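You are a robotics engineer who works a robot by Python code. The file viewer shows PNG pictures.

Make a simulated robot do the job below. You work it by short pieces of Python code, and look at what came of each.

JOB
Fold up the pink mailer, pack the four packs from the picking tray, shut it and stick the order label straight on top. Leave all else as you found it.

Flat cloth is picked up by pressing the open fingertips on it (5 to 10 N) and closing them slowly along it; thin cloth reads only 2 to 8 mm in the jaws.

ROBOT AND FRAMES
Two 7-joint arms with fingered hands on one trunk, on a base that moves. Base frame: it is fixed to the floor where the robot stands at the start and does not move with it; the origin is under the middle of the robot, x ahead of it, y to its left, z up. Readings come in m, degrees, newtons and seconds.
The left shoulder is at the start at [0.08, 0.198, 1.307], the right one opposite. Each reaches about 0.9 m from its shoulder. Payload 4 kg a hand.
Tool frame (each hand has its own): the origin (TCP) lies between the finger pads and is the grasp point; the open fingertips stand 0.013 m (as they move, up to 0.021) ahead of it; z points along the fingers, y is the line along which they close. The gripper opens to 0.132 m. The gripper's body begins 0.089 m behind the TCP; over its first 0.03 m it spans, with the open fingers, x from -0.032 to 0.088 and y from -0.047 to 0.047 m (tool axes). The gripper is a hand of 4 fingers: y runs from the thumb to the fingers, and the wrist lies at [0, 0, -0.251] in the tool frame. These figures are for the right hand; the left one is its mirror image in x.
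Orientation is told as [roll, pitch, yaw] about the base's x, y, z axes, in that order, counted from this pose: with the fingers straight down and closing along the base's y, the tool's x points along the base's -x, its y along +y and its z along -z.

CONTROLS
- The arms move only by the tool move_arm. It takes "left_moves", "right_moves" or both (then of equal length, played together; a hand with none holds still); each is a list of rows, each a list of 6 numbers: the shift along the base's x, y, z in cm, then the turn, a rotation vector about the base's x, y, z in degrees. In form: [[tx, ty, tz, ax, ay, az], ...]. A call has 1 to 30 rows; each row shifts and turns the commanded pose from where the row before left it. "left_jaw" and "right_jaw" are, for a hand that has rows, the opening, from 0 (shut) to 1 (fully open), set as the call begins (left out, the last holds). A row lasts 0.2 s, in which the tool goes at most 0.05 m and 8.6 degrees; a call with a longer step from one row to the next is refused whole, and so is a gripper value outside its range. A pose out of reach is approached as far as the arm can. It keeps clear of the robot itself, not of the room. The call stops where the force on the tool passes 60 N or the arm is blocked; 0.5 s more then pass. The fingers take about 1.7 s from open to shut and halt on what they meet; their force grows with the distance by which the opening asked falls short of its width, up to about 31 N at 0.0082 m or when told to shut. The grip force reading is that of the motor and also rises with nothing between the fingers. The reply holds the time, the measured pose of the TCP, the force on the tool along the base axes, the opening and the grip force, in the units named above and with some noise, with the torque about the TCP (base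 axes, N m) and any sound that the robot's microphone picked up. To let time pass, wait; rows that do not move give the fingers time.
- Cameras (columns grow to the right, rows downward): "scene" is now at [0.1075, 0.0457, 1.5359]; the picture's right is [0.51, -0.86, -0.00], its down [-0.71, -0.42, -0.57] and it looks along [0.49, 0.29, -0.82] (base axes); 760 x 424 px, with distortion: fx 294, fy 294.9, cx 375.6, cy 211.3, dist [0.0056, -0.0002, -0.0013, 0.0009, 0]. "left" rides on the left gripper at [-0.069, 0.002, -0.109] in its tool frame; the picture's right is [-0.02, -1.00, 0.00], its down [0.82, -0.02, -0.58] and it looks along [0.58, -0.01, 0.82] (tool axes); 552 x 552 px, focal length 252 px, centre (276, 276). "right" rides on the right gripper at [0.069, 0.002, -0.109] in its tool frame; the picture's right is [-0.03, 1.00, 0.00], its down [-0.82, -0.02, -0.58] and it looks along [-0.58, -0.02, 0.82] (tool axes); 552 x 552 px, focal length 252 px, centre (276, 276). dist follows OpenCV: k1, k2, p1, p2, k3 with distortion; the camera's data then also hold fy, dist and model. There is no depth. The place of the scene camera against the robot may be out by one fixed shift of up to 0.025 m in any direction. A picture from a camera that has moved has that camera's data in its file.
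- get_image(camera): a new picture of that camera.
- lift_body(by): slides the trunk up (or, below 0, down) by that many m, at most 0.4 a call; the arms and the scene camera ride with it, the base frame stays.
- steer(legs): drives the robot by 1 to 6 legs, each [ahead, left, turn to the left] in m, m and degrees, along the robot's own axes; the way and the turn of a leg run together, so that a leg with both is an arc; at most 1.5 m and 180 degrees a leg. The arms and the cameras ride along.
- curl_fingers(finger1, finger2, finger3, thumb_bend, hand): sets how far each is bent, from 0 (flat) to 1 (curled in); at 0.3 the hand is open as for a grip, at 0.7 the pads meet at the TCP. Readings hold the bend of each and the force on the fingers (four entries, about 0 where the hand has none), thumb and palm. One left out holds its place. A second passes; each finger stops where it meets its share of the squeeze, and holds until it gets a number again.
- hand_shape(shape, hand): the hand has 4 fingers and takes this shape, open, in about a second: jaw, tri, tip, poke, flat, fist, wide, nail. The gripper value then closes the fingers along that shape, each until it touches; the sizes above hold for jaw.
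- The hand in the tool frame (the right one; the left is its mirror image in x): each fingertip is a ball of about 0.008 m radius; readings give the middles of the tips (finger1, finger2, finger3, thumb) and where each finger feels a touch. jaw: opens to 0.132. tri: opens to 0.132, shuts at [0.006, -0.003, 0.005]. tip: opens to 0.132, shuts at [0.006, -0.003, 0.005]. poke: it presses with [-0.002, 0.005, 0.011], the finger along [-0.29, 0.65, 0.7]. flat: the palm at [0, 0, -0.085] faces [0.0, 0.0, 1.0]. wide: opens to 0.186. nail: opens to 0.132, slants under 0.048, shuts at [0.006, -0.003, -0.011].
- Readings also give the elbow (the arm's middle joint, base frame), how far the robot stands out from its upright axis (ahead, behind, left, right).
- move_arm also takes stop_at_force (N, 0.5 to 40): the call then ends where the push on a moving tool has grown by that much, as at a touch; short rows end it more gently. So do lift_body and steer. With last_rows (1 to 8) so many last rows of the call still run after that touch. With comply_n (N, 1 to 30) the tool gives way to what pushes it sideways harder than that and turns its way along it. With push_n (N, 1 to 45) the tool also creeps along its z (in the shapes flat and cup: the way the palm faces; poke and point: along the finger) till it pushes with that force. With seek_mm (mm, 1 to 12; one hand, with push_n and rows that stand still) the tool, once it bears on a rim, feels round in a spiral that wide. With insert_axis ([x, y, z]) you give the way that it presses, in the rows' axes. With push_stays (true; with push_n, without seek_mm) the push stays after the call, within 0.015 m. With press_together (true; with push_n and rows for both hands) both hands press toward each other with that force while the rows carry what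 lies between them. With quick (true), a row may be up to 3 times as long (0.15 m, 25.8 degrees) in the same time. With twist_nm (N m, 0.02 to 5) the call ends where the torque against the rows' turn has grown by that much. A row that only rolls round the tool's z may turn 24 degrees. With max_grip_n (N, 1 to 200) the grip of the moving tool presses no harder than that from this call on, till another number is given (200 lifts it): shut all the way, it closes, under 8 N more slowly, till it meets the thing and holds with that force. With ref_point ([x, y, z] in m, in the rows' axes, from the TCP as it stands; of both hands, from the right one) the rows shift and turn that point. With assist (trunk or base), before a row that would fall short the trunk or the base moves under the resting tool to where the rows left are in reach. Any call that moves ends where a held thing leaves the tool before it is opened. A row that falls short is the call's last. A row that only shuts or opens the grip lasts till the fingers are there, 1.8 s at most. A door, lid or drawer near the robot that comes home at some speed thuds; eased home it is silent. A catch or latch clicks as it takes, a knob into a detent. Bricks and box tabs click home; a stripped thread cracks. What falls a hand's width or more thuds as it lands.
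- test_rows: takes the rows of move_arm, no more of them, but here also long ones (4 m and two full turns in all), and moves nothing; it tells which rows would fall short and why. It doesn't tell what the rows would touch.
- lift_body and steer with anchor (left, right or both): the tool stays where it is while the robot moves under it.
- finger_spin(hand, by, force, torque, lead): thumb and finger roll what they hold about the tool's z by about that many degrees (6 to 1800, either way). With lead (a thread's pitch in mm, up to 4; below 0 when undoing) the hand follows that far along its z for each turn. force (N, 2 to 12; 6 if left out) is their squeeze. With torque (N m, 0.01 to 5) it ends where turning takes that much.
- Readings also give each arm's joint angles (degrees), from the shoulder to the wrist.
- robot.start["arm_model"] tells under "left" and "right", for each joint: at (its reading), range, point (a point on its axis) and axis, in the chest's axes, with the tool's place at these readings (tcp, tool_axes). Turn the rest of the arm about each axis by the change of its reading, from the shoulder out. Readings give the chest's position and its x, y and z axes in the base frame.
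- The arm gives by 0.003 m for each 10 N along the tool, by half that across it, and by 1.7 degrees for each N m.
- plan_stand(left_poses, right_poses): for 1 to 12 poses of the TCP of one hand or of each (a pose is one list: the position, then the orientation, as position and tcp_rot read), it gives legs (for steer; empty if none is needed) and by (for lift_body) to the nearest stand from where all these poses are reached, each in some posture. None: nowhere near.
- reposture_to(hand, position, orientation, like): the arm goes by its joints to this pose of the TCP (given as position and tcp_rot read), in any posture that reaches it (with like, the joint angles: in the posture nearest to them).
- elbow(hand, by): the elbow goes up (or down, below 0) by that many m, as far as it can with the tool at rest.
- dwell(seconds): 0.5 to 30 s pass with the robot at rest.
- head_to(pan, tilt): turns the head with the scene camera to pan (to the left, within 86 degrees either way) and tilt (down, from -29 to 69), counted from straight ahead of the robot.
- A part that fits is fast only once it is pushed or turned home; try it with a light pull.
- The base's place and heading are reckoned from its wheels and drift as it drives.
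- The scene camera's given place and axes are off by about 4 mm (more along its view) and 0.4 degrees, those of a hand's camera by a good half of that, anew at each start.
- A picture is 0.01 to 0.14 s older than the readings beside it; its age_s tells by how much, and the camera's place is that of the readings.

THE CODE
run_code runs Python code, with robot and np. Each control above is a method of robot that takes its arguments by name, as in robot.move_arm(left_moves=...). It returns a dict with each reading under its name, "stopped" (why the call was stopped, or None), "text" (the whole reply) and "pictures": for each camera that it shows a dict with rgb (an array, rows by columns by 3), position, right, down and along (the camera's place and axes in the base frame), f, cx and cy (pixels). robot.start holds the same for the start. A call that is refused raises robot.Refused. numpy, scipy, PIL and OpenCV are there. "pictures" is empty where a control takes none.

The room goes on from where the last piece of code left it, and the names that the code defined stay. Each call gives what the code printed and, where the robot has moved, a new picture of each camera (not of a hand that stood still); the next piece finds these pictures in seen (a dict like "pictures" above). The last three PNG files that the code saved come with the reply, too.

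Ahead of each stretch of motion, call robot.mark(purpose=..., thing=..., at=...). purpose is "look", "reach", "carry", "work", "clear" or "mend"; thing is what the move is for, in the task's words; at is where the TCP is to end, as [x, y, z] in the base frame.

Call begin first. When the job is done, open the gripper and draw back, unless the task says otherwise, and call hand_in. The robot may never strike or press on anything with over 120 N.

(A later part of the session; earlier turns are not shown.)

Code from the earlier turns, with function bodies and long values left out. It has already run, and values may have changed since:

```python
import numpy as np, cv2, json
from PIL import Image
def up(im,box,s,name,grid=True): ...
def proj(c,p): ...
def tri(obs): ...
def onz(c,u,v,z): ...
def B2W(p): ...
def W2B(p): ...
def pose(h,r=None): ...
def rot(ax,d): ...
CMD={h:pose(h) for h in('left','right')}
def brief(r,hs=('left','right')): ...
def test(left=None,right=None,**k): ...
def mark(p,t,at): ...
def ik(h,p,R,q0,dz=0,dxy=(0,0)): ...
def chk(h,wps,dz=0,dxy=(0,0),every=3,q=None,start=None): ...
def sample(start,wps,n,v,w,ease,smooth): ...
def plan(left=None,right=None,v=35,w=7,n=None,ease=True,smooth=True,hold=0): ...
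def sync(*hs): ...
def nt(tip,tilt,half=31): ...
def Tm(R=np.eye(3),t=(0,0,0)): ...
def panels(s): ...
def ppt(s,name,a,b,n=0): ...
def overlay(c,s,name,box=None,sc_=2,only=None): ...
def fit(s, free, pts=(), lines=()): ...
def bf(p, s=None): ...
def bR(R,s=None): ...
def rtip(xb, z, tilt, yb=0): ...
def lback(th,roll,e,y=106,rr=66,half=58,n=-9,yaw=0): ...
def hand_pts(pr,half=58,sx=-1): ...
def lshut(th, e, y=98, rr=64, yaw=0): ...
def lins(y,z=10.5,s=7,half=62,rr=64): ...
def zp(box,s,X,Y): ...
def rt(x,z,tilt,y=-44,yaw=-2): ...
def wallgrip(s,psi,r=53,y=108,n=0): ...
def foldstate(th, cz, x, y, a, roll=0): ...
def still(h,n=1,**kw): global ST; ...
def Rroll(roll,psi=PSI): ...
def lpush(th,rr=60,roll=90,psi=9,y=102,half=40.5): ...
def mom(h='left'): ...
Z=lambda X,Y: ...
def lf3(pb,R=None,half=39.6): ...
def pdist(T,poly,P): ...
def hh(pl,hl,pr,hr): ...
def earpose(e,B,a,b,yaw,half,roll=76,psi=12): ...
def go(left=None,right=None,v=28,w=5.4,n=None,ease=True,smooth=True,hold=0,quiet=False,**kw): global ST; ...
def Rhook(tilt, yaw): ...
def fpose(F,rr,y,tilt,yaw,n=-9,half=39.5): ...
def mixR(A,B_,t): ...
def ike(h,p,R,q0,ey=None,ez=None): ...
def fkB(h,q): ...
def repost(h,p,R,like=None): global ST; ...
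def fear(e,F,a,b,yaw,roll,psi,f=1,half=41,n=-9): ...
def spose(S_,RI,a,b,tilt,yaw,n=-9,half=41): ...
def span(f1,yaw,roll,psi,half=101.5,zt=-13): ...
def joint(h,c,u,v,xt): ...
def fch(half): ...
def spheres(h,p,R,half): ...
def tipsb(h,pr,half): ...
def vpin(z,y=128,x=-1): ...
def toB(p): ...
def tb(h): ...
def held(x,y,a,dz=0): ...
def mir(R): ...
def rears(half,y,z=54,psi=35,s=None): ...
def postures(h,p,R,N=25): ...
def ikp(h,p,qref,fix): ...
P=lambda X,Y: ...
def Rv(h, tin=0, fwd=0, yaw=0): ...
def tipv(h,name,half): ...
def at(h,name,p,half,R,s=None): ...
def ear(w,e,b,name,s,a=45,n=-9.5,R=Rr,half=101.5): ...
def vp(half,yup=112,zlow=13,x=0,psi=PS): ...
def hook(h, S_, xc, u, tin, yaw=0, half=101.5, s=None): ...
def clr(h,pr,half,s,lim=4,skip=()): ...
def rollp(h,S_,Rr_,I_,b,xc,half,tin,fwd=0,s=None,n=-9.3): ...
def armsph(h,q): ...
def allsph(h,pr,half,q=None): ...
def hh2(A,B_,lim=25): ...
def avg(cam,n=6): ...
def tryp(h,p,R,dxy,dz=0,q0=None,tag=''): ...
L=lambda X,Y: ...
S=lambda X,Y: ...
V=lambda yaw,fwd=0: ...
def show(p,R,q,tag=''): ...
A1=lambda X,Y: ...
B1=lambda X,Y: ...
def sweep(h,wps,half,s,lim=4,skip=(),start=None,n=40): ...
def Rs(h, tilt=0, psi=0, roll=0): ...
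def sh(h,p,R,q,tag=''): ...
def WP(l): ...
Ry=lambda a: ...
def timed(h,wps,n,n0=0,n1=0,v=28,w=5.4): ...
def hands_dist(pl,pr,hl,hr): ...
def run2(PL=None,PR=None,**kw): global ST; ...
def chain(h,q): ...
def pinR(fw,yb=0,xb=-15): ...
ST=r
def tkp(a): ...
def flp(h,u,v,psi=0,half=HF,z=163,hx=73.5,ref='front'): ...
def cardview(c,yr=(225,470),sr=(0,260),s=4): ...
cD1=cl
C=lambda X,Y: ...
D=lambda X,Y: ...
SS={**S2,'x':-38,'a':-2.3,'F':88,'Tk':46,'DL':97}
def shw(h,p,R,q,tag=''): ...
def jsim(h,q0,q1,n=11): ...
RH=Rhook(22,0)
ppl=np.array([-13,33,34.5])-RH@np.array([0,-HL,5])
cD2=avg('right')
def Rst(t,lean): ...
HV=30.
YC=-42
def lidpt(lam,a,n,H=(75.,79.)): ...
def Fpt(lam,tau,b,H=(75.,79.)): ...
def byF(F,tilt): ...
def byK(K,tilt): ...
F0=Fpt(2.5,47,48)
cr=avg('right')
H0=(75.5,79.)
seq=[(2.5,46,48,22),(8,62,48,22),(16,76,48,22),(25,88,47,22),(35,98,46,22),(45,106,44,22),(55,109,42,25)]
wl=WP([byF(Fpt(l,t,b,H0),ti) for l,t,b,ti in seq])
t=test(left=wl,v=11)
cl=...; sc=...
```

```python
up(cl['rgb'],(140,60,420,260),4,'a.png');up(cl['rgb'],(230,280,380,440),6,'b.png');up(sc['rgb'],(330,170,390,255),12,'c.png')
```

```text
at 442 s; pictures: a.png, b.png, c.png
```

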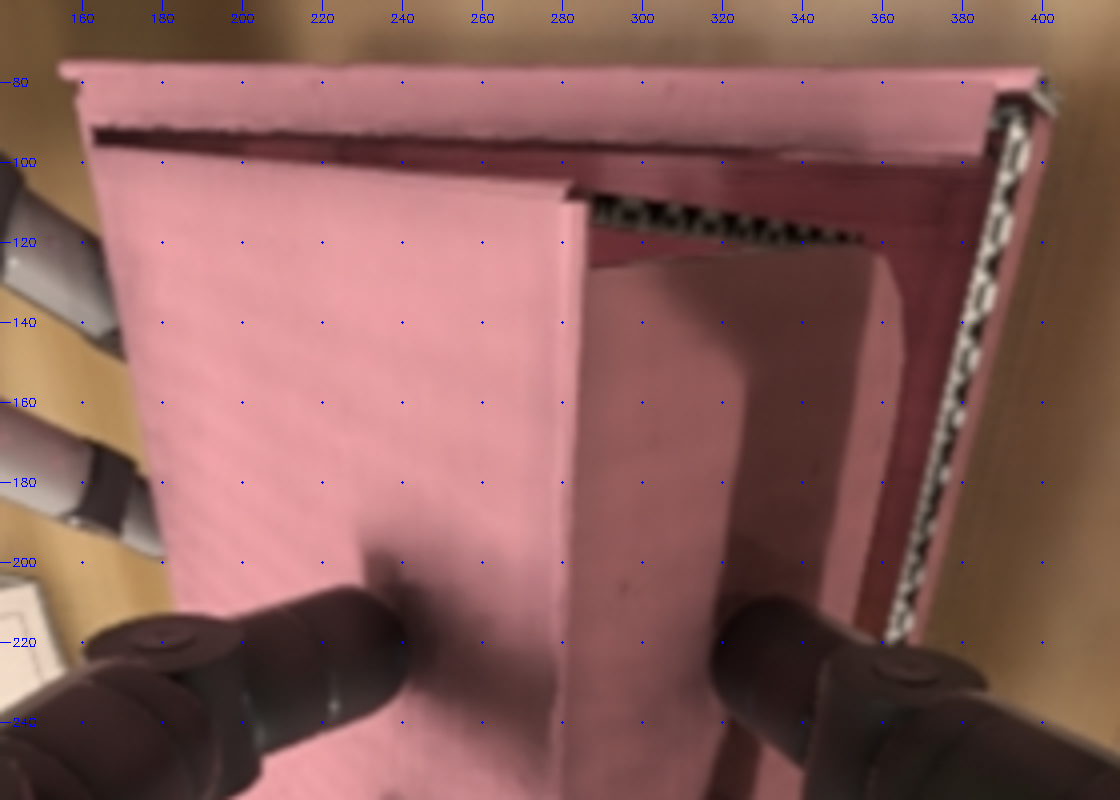

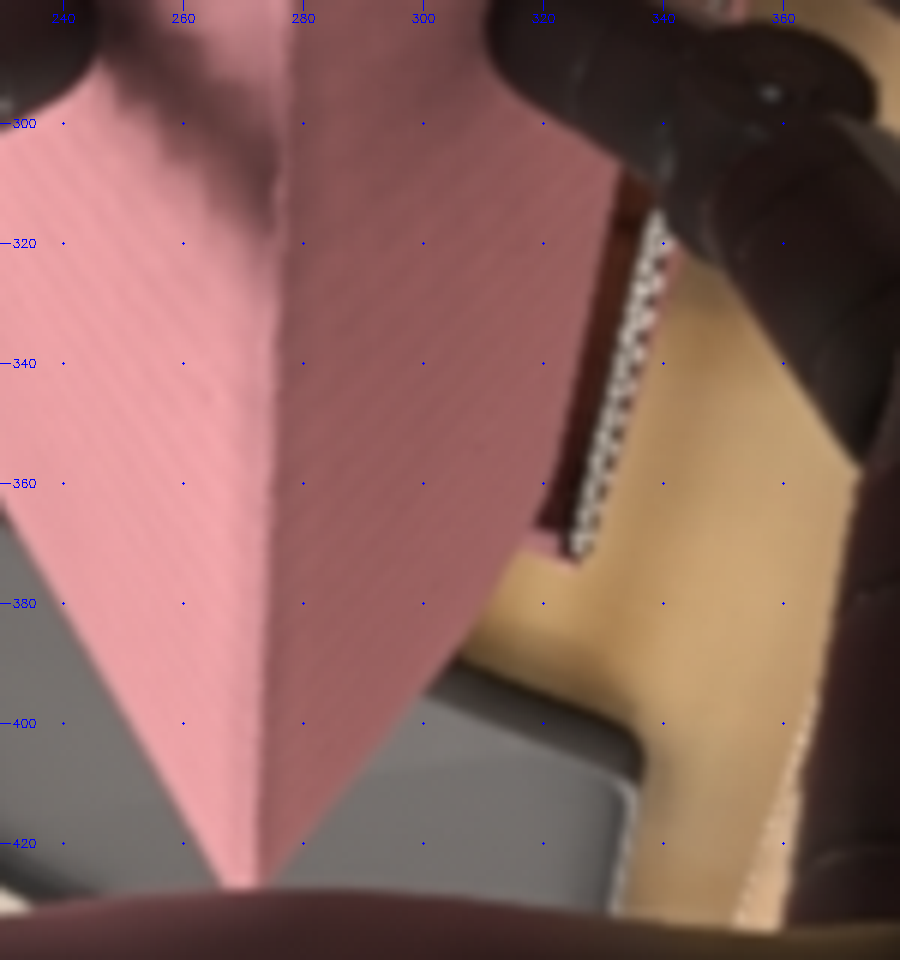

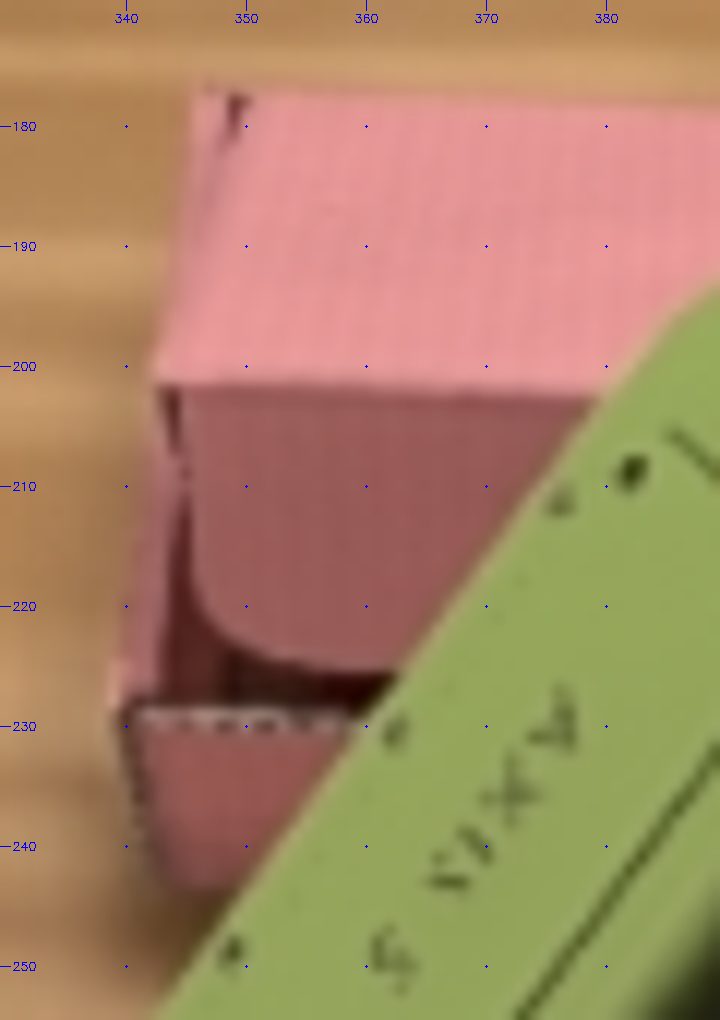

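```python
A_=lambda X,Y:(140+X/4-.5,60+Y/4-.5);B_=lambda X,Y:(230+X/6-.5,280+Y/6-.5);C_=lambda X,Y:(330+X/12-.5,170+Y/12-.5)
S3=fit({**SS,'Lid':58,'Tk':108},['x','y','a','B','Lid','Tk','F'],pts=[(cl,A_(60,65),'SR',(78.5,-78.5,-1)),(cl,A_(1042,70),'SR',(-78.5,-78.5,-1)),(cl,A_(1013,115),'F',(-77,-117.5)),(cl,B_(579,556),'F',(-77,117.5)),(cl,A_(573,183),'Lid',(150,-110.5,-1)),(cl,A_(97,143),'Lid',(0,-110.5,-1))],
 lines=[(cl,A_(885,500),'Tk',(72,-89,-1),(72,89,-1)),(cl,B_(585,330),'Tk',(72,-89,-1),(72,89,-1)),(cl,B_(268,600),'Lid',(150.5,-110,-.5),(150.5,110,-.5)),(cl,A_(900,620),'F',(-77,-100),(-77,100)),(sc,C_(350,672),'Tk',(72,-89,-1),(72,89,-1)),(sc,C_(350,388),'Lid',(150.5,-110,-.5),(150.5,110,-.5)),(sc,C_(250,718),'F',(-77,-100),(-77,100))])
Pn=panels(S3);Tb=Pn['bottom'][0];inv=np.linalg.inv(Tb)
tip=(inv@Pn['Tk'][0]@[72,0,-1.3,1])[:3];hg=(inv@Pn['Lid'][0]@[0,0,0,1])[:3];fw=(inv@Pn['F'][0]@[-77,0,1.3,1])[:3]
print('tip',tip.round(1),'hinge',hg.round(1),'front inner top',fw.round(1),'r tip',np.linalg.norm(tip-hg).round(1),'r wall',np.linalg.norm(fw-hg).round(1));print(toB((Pn['Lid'][0]@[0,-42,0,1])[:3]))
overlay(cl,S3,'a.png',(100,40,460,450),2.5)
```

```text
{'x': -37.1, 'y': 223.5, 'a': -2.5, 'B': 93.4, 'F': 90.3, 'BL': 90, 'FL': 90, 'SL': 90, 'Lid': 54.0, 'Tk': 108.8, 'BR': 90, 'FR': 90, 'SR': 90, 'RR': 90, 'IR': 90, 'RL': 90, 'IL': 90, 'DL': 97, 'DR': 97} res [-0.1  0.2  0.1  0.9  0.9  0.2 -0.7 -0.2  0.1 -1.   0.2  0.8 -0.5  0.5 -0.7 -1.1  0.7  0.8  0.8]
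tip [-72.4   0.   89.1] hinge [72.4 -0.  77.9] front inner top [-75.3   0.   77. ] r tip 145.2 r wall 147.7
[ 73.1303 -42.3162  78.8627]
at 442 s; pictures: a.png
```

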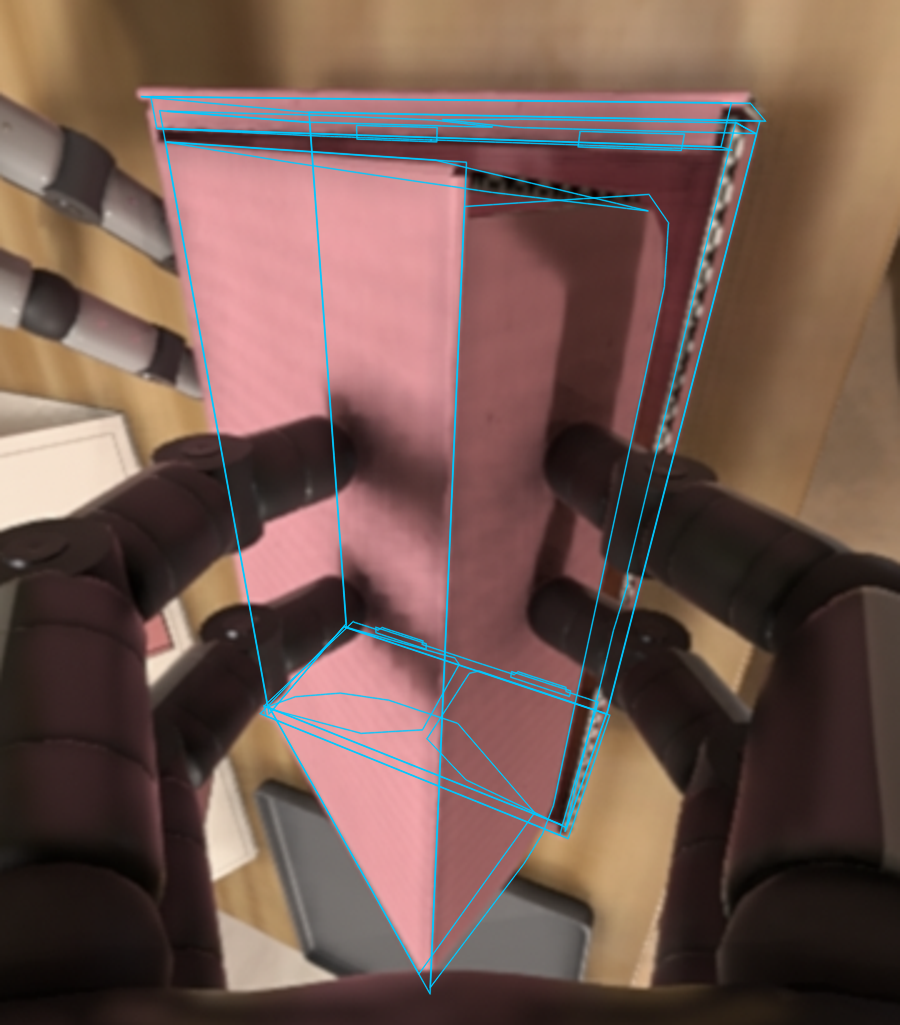

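```python
seq=[(60,111,42,27),(67,110.5,42,30)]
wl=WP([byF(Fpt(l,t,b,H0),ti) for l,t,b,ti in seq]);print([Fpt(l,t,b,H0).round(1) for l,t,b,ti in seq])
r=go(left=wl,v=5,hold=2,stop_at_force=7);tb('left')
cl=avg('left');s_={**S3,'Lid':66,'Tk':109};overlay(cl,s_,'a.png',(100,40,460,450),2.5)
```

```text
[array([-70.4, -42. , 114. ]), array([-73.9, -42. ,  96.1])]
t 444.8 stopped: None
  left p [-92.6 183.9 114.3] z [ 0.5  -0.02 -0.87] y [ 0.87 -0.03  0.5 ] F [-4.3  0.8  2.4] M [-0.06  0.11 -0.04] gap 0.0408 ff [0.1, 0.6, 1.1, 0.0, 3.3, 0.0] q [-45.8, -17.3, 69.0, 67.6, 19.9, -118.3, 77.3]
  > left_mean force: [-3.69, -1.63, 2.3]
  > left_touch: [-, [0.0181, 0.0193, 0.0092], [0.0181, -0.0237, 0.0087], [-0.0176, -0.0237, 0.0094]]
  > right_mean force: [5.33, 1.45, 0.03]
  > right_touch: [-, -, [-0.019, -0.082, 0.0033], [0.018, -0.0821, 0.0031]]
  > left joints allow a turn about the tool's z of: [250.0, -90.0]
  > stops so far: 2
  f1 [-27.2 -59.6 124.1] None
  f2 [-28.5 -24.2 122.9] [-31.7 -23.6 115.8]
  f3 [-75.6 -24.6  95.5] [-69.3 -23.9  94.9]
  th [-75.1 -59.8  95.4] [-68.8 -59.6  94.5]
at 445 s; pictures: scene, left, a.png
```

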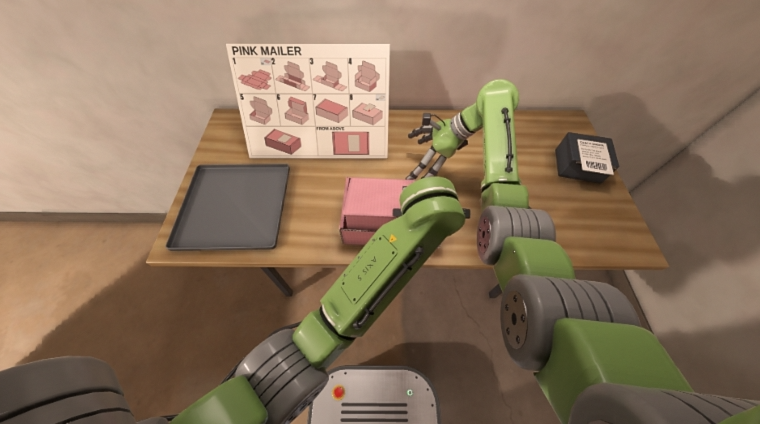

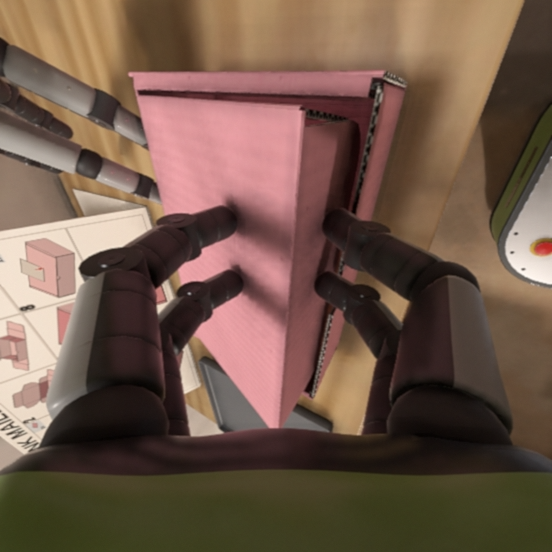

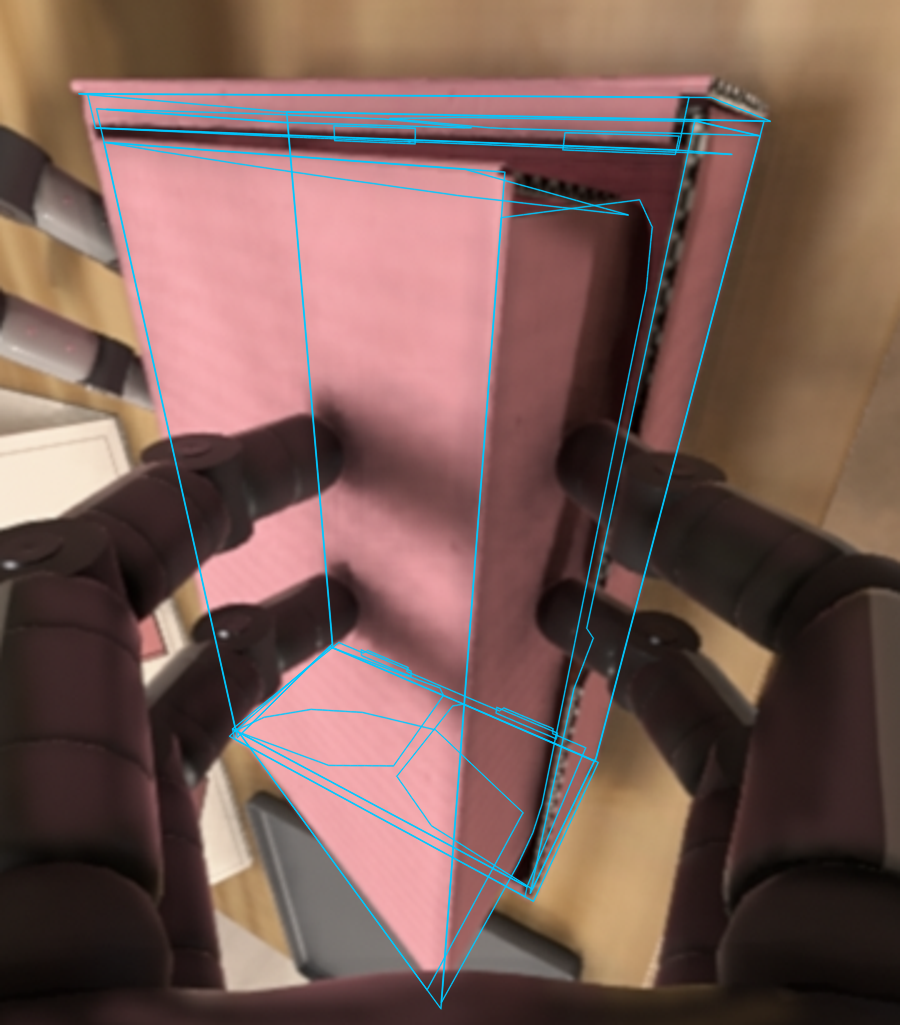

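```python
H1=(74.,79.);HV=28.5
seq=[(71.5,124,27),(75,130,24),(81,130,22),(86,130,22)]
wl=WP([byK(lidpt(l,a,8.3,H1),ti) for l,a,ti in seq])
for (l,a,ti),w_ in zip(seq,wl): print(l,toB(w_[0]).round(0),clr('left',w_,HV,{**S3,'Lid':l-3.4,'Tk':105-(l-70)*0.75},6))
q=chk('left',wl)
t=test(left=wl,v=8)
if 'every row' in t['text']:
    mark('work','mailer lid',bf(byK(lidpt(91,130,8.3,H1),22)[0]))
    r=go(left=wl,v=7,stop_at_force=9);tb('left')
    if not r['stopped']:
        r=go(left=WP([byK(lidpt(93.5,130,8.3,H1),22)]),v=3,stop_at_force=5);tb('left')
    cl=avg('left');sc=avg('scene');s_={**S3,'B':90,'Lid':90,'Tk':90};overlay(cl,s_,'a.png',(60,40,460,450),2.3)
```

```text
71.5 [-69. -42. 118.] {'f1d|Lid-': 3, 'f1T|Lid-': 0, 'f2d|Lid-': 3, 'f2T|Lid-': 0}
75 [-77. -42. 114.] {'f1d|Lid-': 3, 'f1T|Lid-': 0, 'f2d|Lid-': 3, 'f2T|Lid-': 0}
81 [-81. -42. 101.] {'f1d|Lid-': 3, 'f1T|Lid-': 0, 'f2d|Lid-': 3, 'f2T|Lid-': 0}
86 [-83. -42.  90.] {'f1d|Lid-': 3, 'f1T|Lid-': 0, 'f2d|Lid-': 3, 'f2T|Lid-': -1}
0 [-108.  184.  118.] [ -46.  -19.   72.   67.   24. -123.   80.]  elb [-419.  393.  222.] wr [-222.  189.  342.]
2 [-123.  185.   90.] [ -45.  -19.   71.   64.   28. -124.   81.]  elb [-420.  395.  221.] wr [-217.  189.  323.]
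9 rows: every row is in reach
left fingertips at the last pose, as now bent (base frame): [[0.321, 0.51, 0.895], [0.31, 0.544, 0.895], [0.26, 0.529, 0.874], [0.272, 0.495, 0.874]]
t 447.7 stopped: None
  left p [-122.9  184.4   89.8] z [ 0.37 -0.02 -0.93] y [ 0.93 -0.04  0.37] F [-0.1  0.9  0.3] M [-0.03  0.   -0.03] gap 0.0426 ff [0.1, 0.3, 0.1, 0.0, 0.1, 0.0] q [-45.9, -18.9, 70.1, 65.5, 28.0, -124.1, 82.1]
  > left_touch: [-, [0.0227, 0.0268, 0.0141], -, -]
  > left joints allow a turn about the tool's z of: [260.0, -90.0]
  > stops so far: 2
  f1 [-54.3 -60.7  96.5] None
  f2 [-56.6 -24.6  95.5] [-53.1 -19.9  86.7]
  f3 [-108.2  -25.3   74.3] None
  th [-108.9  -60.    74. ] None
t 449.7 stopped: stopped in row 8 (left hand): the force on the tool changed by as much as was asked; the commanded pose now lies on the row's line, as far along as the tool got
  left p [-124.7  184.8   78.6] z [ 0.38 -0.02 -0.93] y [ 0.92 -0.03  0.38] F [-0.  -1.   0.4] M [ 0.07 -0.05  0.  ] gap 0.0438 ff [0.1, 1.0, 0.1, 0.0, 0.1, 0.0] q [-46.0, -19.4, 68.7, 66.0, 26.5, -121.6, 81.2]
  > left_touch: [-, [0.0196, 0.0303, 0.0153], -, -]
  > left joints allow a turn about the tool's z of: [260.0, -90.0]
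  > stops so far: 2
  > stopped in row 8 (left hand): the force on the tool changed by as much as was asked; the commanded pose now lies on the row's line, as far along as the tool got
  f1 [-55.4 -60.2  85.7] None
  f2 [-55.3 -24.1  85.1] [-51.3 -22.6  75.8]
  f3 [-109.9  -25.    62.9] None
  th [-110.6  -59.7   62.7] None
at 450 s; pictures: scene, left, a.png
```

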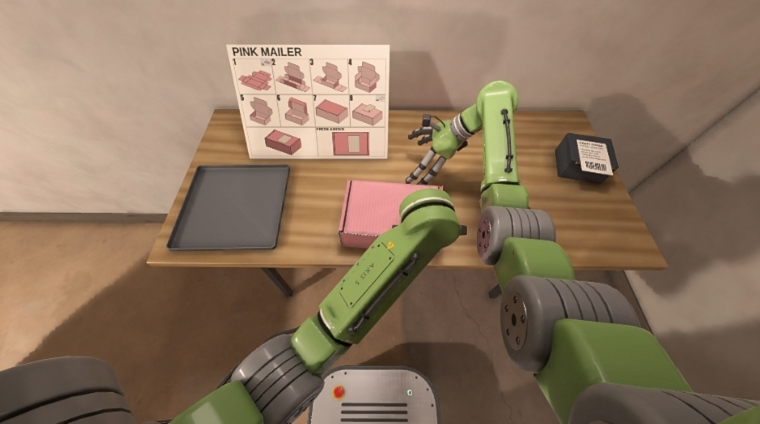

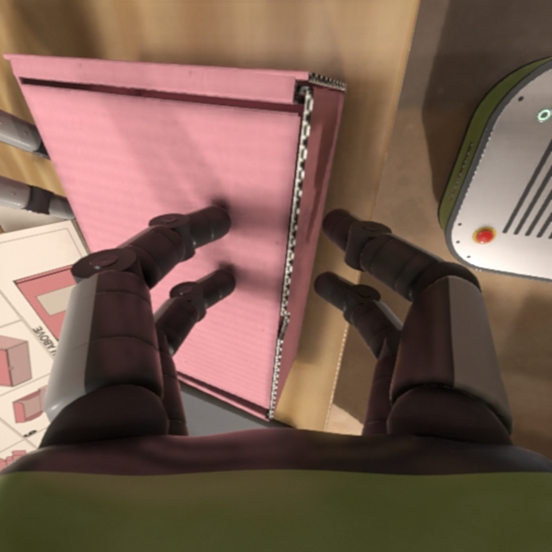

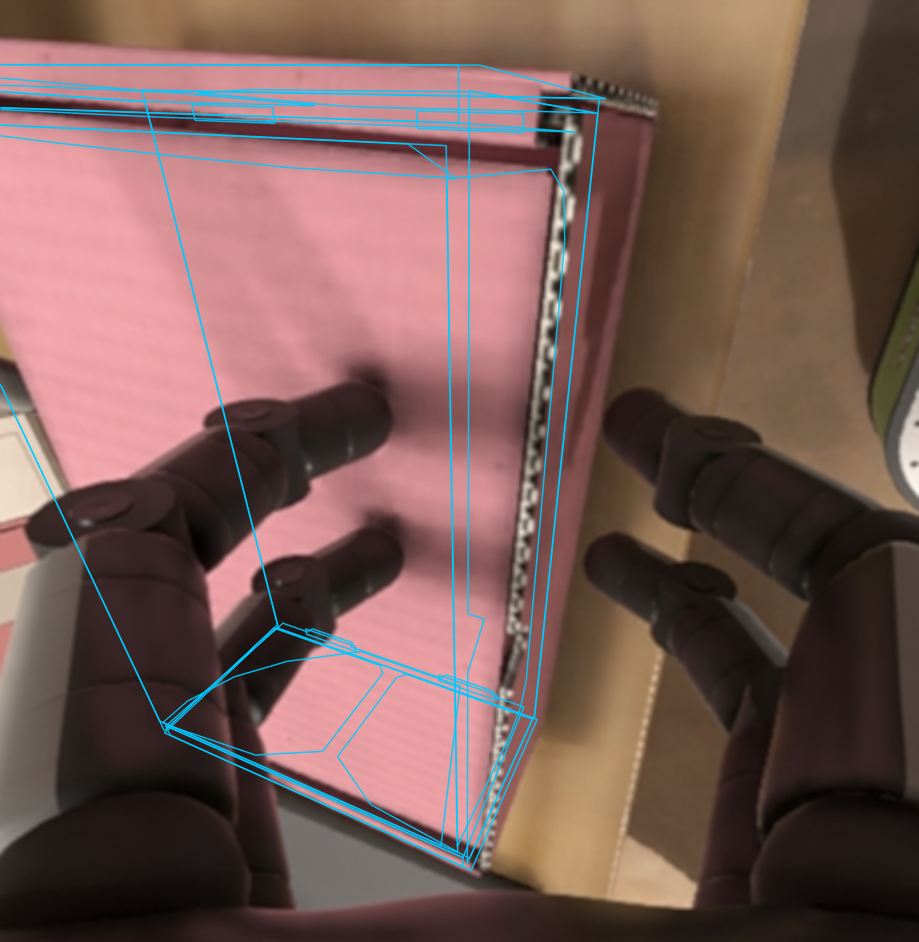

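```python
up(sc['rgb'],(548,122,628,192),13,'a.png')
up(cD2['rgb'],(80,165,220,265),7,'b.png')
def cardv(c,yr,sr,s=6): return cardview(c,yr,sr,s)
Image.fromarray(cardview(sc,(235,440),(0,110),5)).save('c.png')
```

```text
at 450 s; pictures: a.png, b.png, c.png
```

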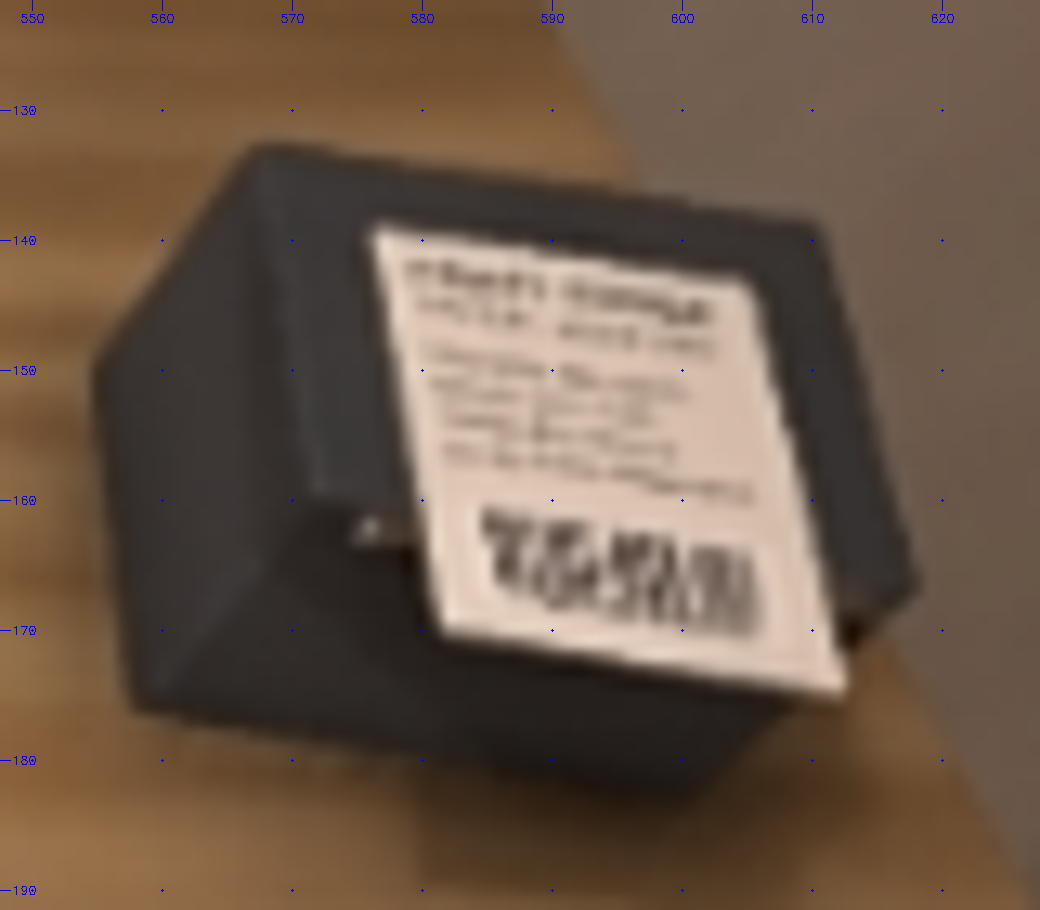

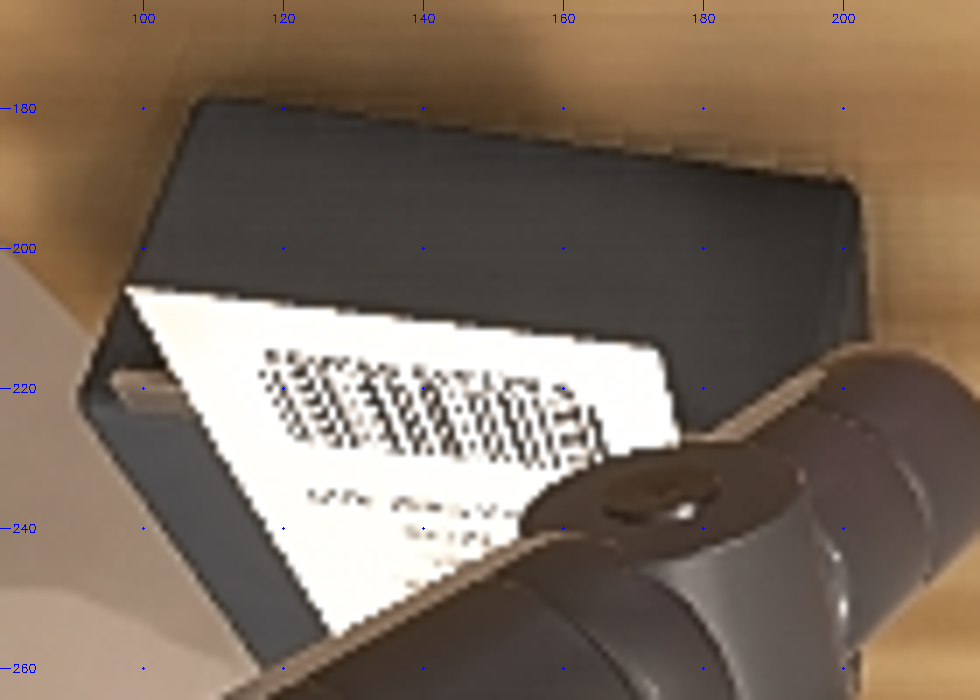

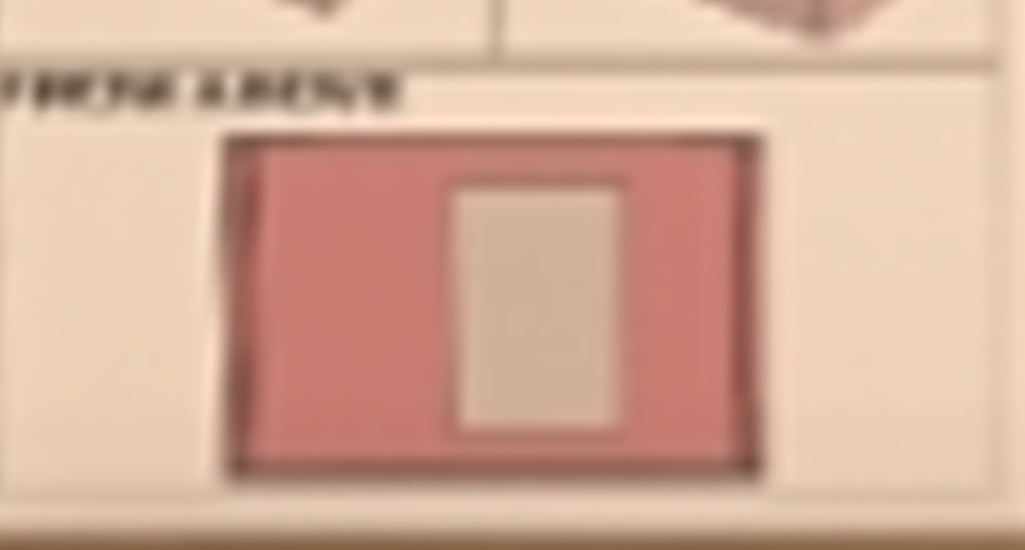

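```python
a_=lambda X,Y:(548+X/13-.5,122+Y/13-.5);b_=lambda X,Y:(80+X/7-.5,165+Y/7-.5);c_=lambda X,Y:(265+X/12-.5,135+Y/12-.5)
obs={'nl':[(sc,*a_(441,632)),(cD2,*b_(661,349)),(cD1,*c_(757,360))],'nr':[(sc,*a_(848,696)),(cD2,*b_(122,286)),(cD1,*c_(826,288))],'fl':[(sc,*a_(368,226)),(cD1,*c_(296,303))],'fr':[(sc,*a_(750,281)),(cD1,*c_(392,246))],
'disp_bot_nl':[(sc,*a_(132,712)),(cD2,*b_(857,186)),(cD1,*c_(560,663))],'disp_bot_nr':[(sc,*a_(690,800)),(cD2,*b_(200,98))],'disp_top_nr':[(sc,*a_(922,590)),(cD2,*b_(80,405))],'bar_r':[(cD2,*b_(112,380)),(sc,*a_(862,640))],'disp_top_fl':[(sc,*a_(255,143)),(cD1,*c_(172,315))]}
LC={}
for k,o in obs.items():
    p,e=tri(o);LC[k]=W2B(p);print(k,LC[k].round(1),e)
for z in (70,75,80):print(z,[W2B(onz(cD2,*b_(*u),0.8+z/1000)).round(1).tolist() for u in((661,349),(122,286),(330,632))])
```

```text
nl [  72.2 -276.8   78.5] [0.0016, 0.0008, 0.001]
nr [  54.8 -349.8   80.8] [0.0024, 0.0009, 0.0031]
fl [ 185.9 -300.9   79.4] [0.0022, 0.0022]
fr [ 169.8 -376.5   80.2] [0.0031, 0.0031]
disp_bot_nl [ 110.3 -265.1    6.5] [0.0025, 0.0007, 0.0022]
disp_bot_nr [  84.8 -378.6    5.4] [0.0011, 0.0011]
disp_top_nr [  77.5 -371.4   82.9] [0.0002, 0.0002]
bar_r [  55.5 -345.1   95.2] [0.0029, 0.0029]
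disp_top_fl [ 214.7 -287.5   77.1] [0.0027, 0.0027]
70 [[82.7, -282.9, 70.0], [65.1, -360.6, 70.0], [167.1, -384.4, 70.0]]
75 [[77.0, -279.8, 75.0], [59.8, -355.6, 75.0], [159.2, -378.7, 75.0]]
80 [[71.2, -276.8, 80.0], [54.5, -350.5, 80.0], [151.2, -373.1, 80.0]]
at 450 s; pictures: none, as the robot has not moved
```

```python
bx_,by_=W2B(ST['chest position'])[:2];print(bx_,by_)
BXc=np.array([-53,222.])
def lab_pose(tilt,zfar=80.):
    t=np.radians(tilt);far=np.array([58,-19,zfar]);d=np.array([np.cos(t),0,-np.sin(t)])
    return far-d*108,Rhook(90-tilt,0)
for dx,dy,dz in((-110,-60,0),(-130,-40,0),(-110,0,0),(-140,0,0),(-110,-60,-50),(-130,-60,-50)):
    print('--',dx,dy,dz);b0=np.array([bx_+dx,by_+dy,dz])
    pR,RR_=lab_pose(25)
    for h,p,R,q0,tag in(('right',np.array([71,-315,80.]),rot('z',-12.6)@Rhook(87,0),[48,17,18,54,79,-47,-61],'pick'),('right',pR+np.r_[BXc,0],RR_,[-38,-29,25,118,-16,-78,62],'lay'),('right',pR+np.r_[BXc,0]+[-45,-20,30],RR_,[-38,-29,25,118,-16,-78,62],'leave'),('left',np.array([58,-19,92])+np.r_[BXc,0],Rhook(10,0),ST['left_joint angles'],'pin')):
        q,ep,er,pts=ik(h,p,R,q0,dz/1000,(dx/1000,dy/1000));print(tag,q.round(0),'ERR %.0f %.0f'%(ep,er) if ep>1 or er>.5 else '','j3',(pts[2]-b0).round(0),'j4',(pts[3]-b0).round(0),'wr',(pts[5]-b0).round(0))
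print('closing ok',(chain('left',ST['left_joint angles'])-[bx_,by_,0]).round(0).tolist())
```

```text
-566.5308932625147 268.14581902935925
-- -110 -60 0
pick [  32.   33.   -1.   46.  118.  -25. -108.]  j3 [ 155. -247.  313.] j4 [ 257. -312.  190.] wr [ 503. -468.   93.]
lay [-35. -10.  24. 101. -17. -71.  56.]  j3 [  55. -214.  288.] j4 [ 117. -171.  134.] wr [356.  -5. 232.]
leave [-37. -18.  28. 112. -14. -78.  56.]  j3 [  35. -230.  294.] j4 [  86. -192.  135.] wr [311. -25. 262.]
pin [ -20.   45.   27.   29.   33. -112.   56.]  j3 [189. 157. 335.] j4 [350.  99. 317.] wr [638.  -5. 339.]
-- -130 -40 0
pick [  33.   46.   -7.   30.  135.  -30. -124.]  j3 [ 180. -265.  338.] j4 [ 293. -338.  231.] wr [ 523. -488.   93.]
lay [-30.  -9.  24. 100. -14. -68.  51.]  j3 [  56. -211.  288.] j4 [ 124. -171.  135.] wr [376. -25. 232.]
leave [-31. -17.  28. 111. -11. -75.  51.]  j3 [  35. -224.  293.] j4 [  91. -190.  135.] wr [331. -45. 262.]
pin [ -21.   59.   13.   24.   29. -104.   53.]  j3 [212. 146. 367.] j4 [371.  85. 347.] wr [658. -25. 339.]
-- -110 0 0
pick [  38.   56.  -12.   20.  140.  -39. -127.]  j3 [ 187. -283.  358.] j4 [ 300. -370.  262.] wr [ 503. -528.   94.]
lay [-26. -15.  24. 107. -10. -66.  46.]  j3 [  38. -217.  292.] j4 [  94. -190.  132.] wr [356. -65. 232.]
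leave [-26. -24.  28. 117.  -7. -72.  45.]  j3 [  16. -228.  300.] j4 [  59. -207.  135.] wr [311. -85. 262.]
pin [ -25.   57.   15.   24.   29. -105.   58.]  j3 [205. 137. 362.] j4 [360.  65. 343.] wr [638. -65. 339.]
-- -140 0 0
pick [  35.   58.  -12.   19.  139.  -32. -129.] ERR 12 3 j3 [ 194. -281.  365.] j4 [ 314. -364.  274.] wr [ 527. -515.  112.]
lay [-23. -10.  24. 102.  -8. -65.  43.]  j3 [  50. -210.  288.] j4 [ 119. -180.  134.] wr [386. -65. 232.]
leave [-23. -19.  28. 112.  -5. -71.  42.]  j3 [  28. -220.  295.] j4 [  84. -195.  134.] wr [341. -85. 262.]
pin [-24.  80. -12.  19.  23. -91.  51.] ERR 3 1 j3 [229. 130. 424.] j4 [383.  61. 394.] wr [660. -61. 339.]
-- -110 -60 -50
pick [ 32.  26.   9.  54.  90. -23. -79.]  j3 [ 140. -238.  303.] j4 [ 246. -305.  186.] wr [ 503. -468.  143.]
lay [-35.  -9.  29. 104. -11. -80.  53.]  j3 [  57. -213.  288.] j4 [ 131. -161.  142.] wr [356.  -5. 282.]
leave [-37. -17.  33. 114.  -9. -87.  54.]  j3 [  39. -227.  293.] j4 [ 105. -178.  142.] wr [311. -25. 312.]
pin [ -20.   46.   32.   29.   38. -120.   60.]  j3 [191. 156. 338.] j4 [353.  98. 337.] wr [638.  -5. 389.]
-- -130 -60 -50
pick [ 31.  32.   5.  50.  96. -22. -87.]  j3 [ 154. -244.  311.] j4 [ 264. -311.  198.] wr [ 523. -468.  143.]
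lay [-33.  -6.  28. 101. -11. -78.  52.]  j3 [  64. -207.  287.] j4 [ 145. -154.  145.] wr [376.  -5. 282.]
leave [-34. -14.  33. 111.  -8. -86.  52.]  j3 [  45. -221.  291.] j4 [ 118. -170.  144.] wr [331. -25. 312.]
pin [ -19.   55.   22.   26.   35. -115.   57.]  j3 [207. 152. 357.] j4 [370.  95. 355.] wr [658.  -5. 389.]
closing ok [[78.0, 196.0, 554.0], [78.0, 197.0, 454.0], [39.0, 237.0, 296.0], [144.0, 129.0, 214.0], [216.0, 54.0, 223.0], [346.0, -81.0, 311.0], [373.0, -82.0, 246.0]]
at 450 s; pictures: none, as the robot has not moved
```

```python
yawL=-12.8;uL=np.array([np.cos(np.radians(yawL)),np.sin(np.radians(yawL)),0]);eL=np.array([63.2,-313.5,80.])
RLb=rot('z',yawL)@Rhook(88,0)
pr0,Rr0=CMD['right'];pl0,Rl0=CMD['left']
wr=[(pr0+[2,-50,32],mixR(Rr0,RLb,0.08)),((75,-40,135),mixR(Rr0,RLb,0.42)),((10,-200,112),mixR(Rr0,RLb,0.85)),(eL-uL*62+[0,10,5],RLb),(eL-uL*32,RLb)]
wl=[(pl0+[2,3,30],Rl0),((-105,250,150),Rl0),((-70,370,165),bR(Rhook(15,0)))]
q=chk('right',wr,every=3)
print(sweep('right',wr,60,{**S3,'x':-50,'B':90,'Lid':90,'Tk':90},10))
t=test(left=wl,right=wr,v=34,w=6.5)
if 'every row' in t['text']:
    mark('reach','order label',wr[-1][0])
    r=go(left=wl,right=wr,v=34,w=6.5,right_jaw=26/186,left_jaw=8/186)
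    cl=avg('left');sc=avg('scene');cr=avg('right')
    up(sc['rgb'],(325,165,465,265),8,'a.png');up(cr['rgb'],(0,0,552,552),1.8,'b.png')
```

```text
0 [117. 137.  83.] [   7.   43.    6.   55.   75. -119.   44.]  elb [-225.   37.  249.] wr [ 78.  -1. 289.]
3 [113.  72. 113.] [  12.   33.   12.   70.   73. -121.   43.]  elb [-257.   19.  221.] wr [ 27. -43. 319.]
6 [ 90.   1. 131.] [  19.   22.   15.   87.   68. -116.   36.]  elb [-307.    8.  185.] wr [-48. -81. 324.]
9 [ 64. -68. 134.] [  26.   12.   13.  100.   61. -101.   20.]  elb [-364.    8.  153.] wr [-121. -113.  298.]
12 [  31. -136.  125.] [ 35.   3.   8. 107.  57. -78.  -2.]  elb [-425.   25.  128.] wr [-192. -140.  242.]
15 [   9. -204.  111.] [ 43.   2.   1. 103.  66. -54. -33.]  elb [-453.   36.  120.] wr [-233. -173.  171.]
18 [   3. -279.   89.] [ 50.  10.  -6.  89.  91. -45. -67.]  elb [-438.    9.  124.] wr [-242. -227.  106.]
20 [  32. -306.   80.] [ 49.  19.  -8.  78. 100. -42. -80.]  elb [-411.  -20.  136.] wr [-213. -251.   89.]
{}
19 rows: every row is in reach
left fingertips at the last pose, as now bent (base frame): [[0.315, 0.703, 0.967], [0.304, 0.738, 0.967], [0.249, 0.721, 0.952], [0.259, 0.687, 0.952]]
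right fingertips at the last pose, as now bent (base frame): [[0.603, 0.124, 0.954], [0.607, 0.088, 0.954], [0.602, 0.088, 0.806], [0.598, 0.124, 0.806]]
t 454.1 stopped: None
  left p [-68.6 368.8 164.9] z [ 0.26 -0.01 -0.97] y [ 0.96 -0.04  0.26] F [-0.2 -0.6  0.3] M [ 0.01  0.01 -0.02] gap 0.0082 ff [0.1, 0.0, 0.0, 0.1, 0.0, 0.0] q [-15.0, -23.8, 87.5, 62.4, 53.8, -144.5, 68.2]
  right p [  33.5 -308.9   78.9] z [ 0.97 -0.22 -0.03] y [ 0.03 -0.01  1.  ] F [ 0.6 -0.   1.2] M [0.   0.   0.02] gap 0.0255 ff [0.0, 0.0, 0.0, 0.1, 0.0, 0.0] q [49.6, 17.6, -5.3, 75.4, 101.3, -42.6, -80.3]
  > left joints allow a turn about the tool's z of: [250.0, -100.0]
  > right joints allow a turn about the tool's z of: [250.0, -90.0]
  > stops so far: 2
at 454 s; pictures: scene, right, left, a.png, b.png
```

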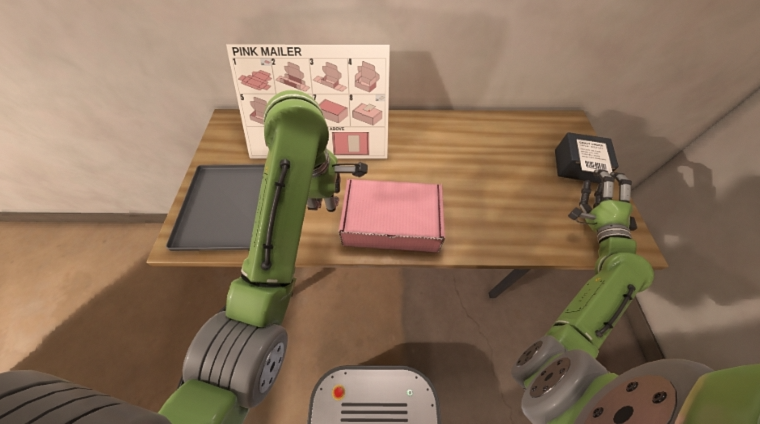

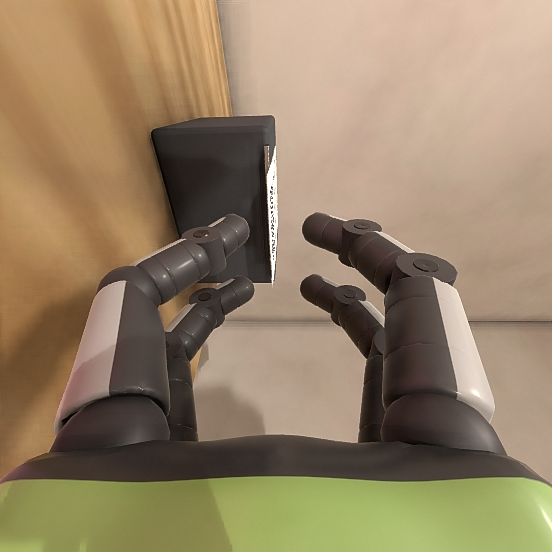

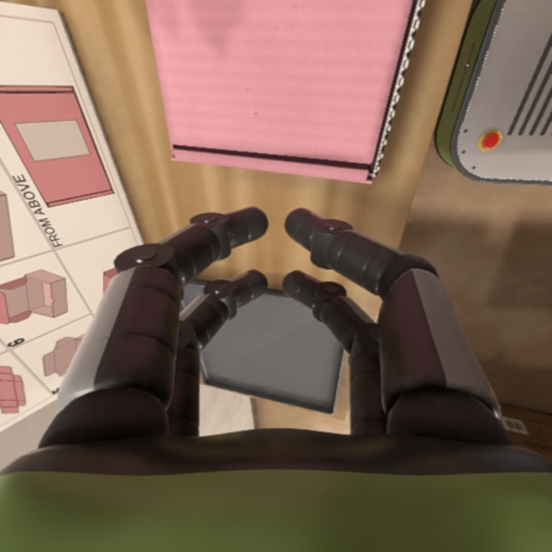

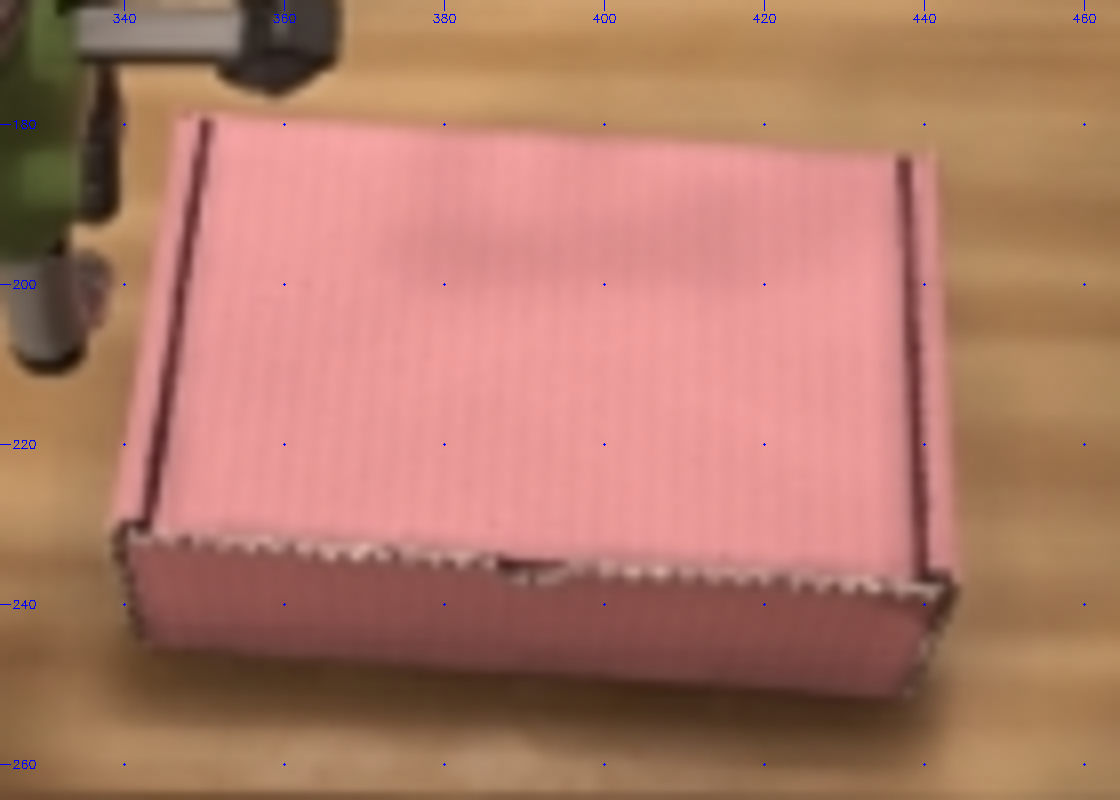

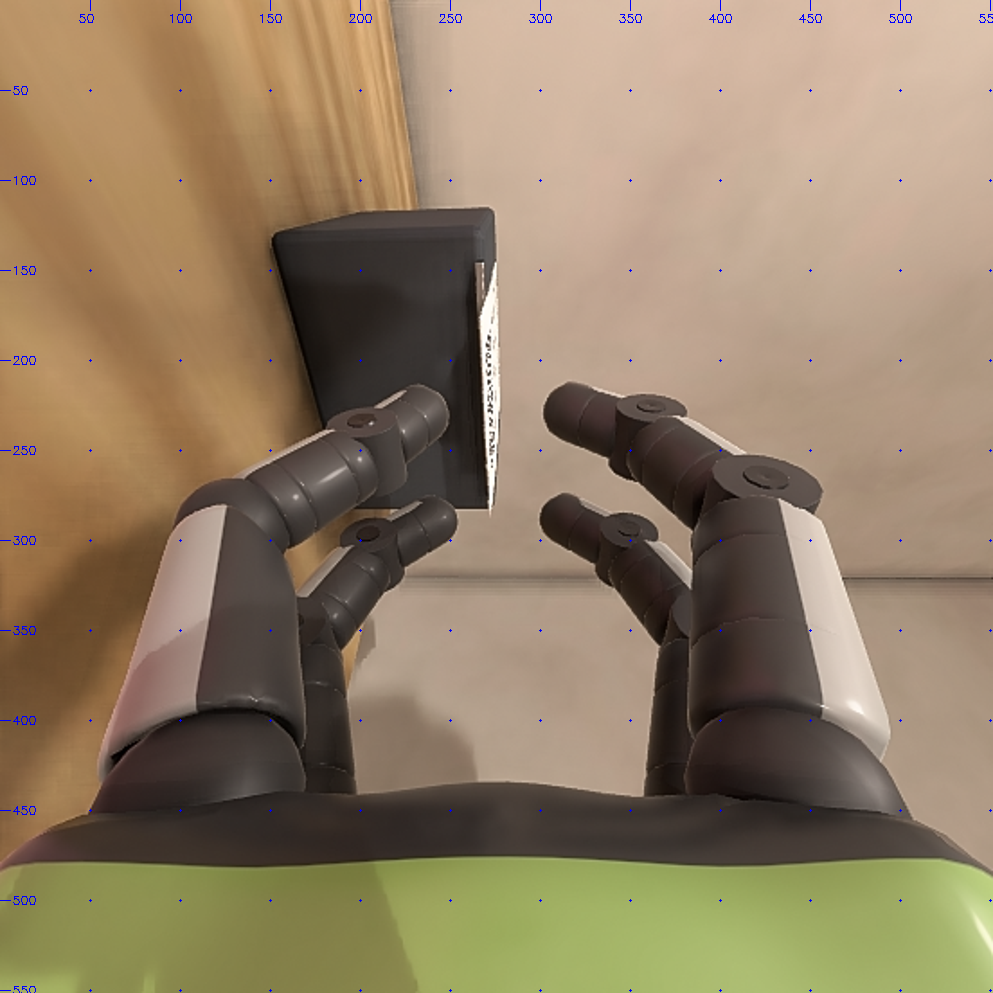

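```python
cD4=cr
up(cr['rgb'],(235,105,315,305),5,'a.png')
ww=lambda p:proj(cr,B2W(np.array(p,float)))[0].round(1)
print({k:ww(LC[k]) for k in('nl','nr','fl','fr')})
for nm in('f1','f2','f3','th'):
    p,R=pose('right');print(nm,ww(p+R@tipv('right',nm,20.8)))
```

```text
{'nl': array([271. , 168.1]), 'nr': array([278.8, 283.3]), 'fl': array([278.2, 136.1]), 'fr': array([280.8, 217.6])}
f1 [313.6 226. ]
f2 [309.7 285.2]
f3 [237.2 286.6]
th [228.9 227.9]
at 454 s; pictures: a.png
```

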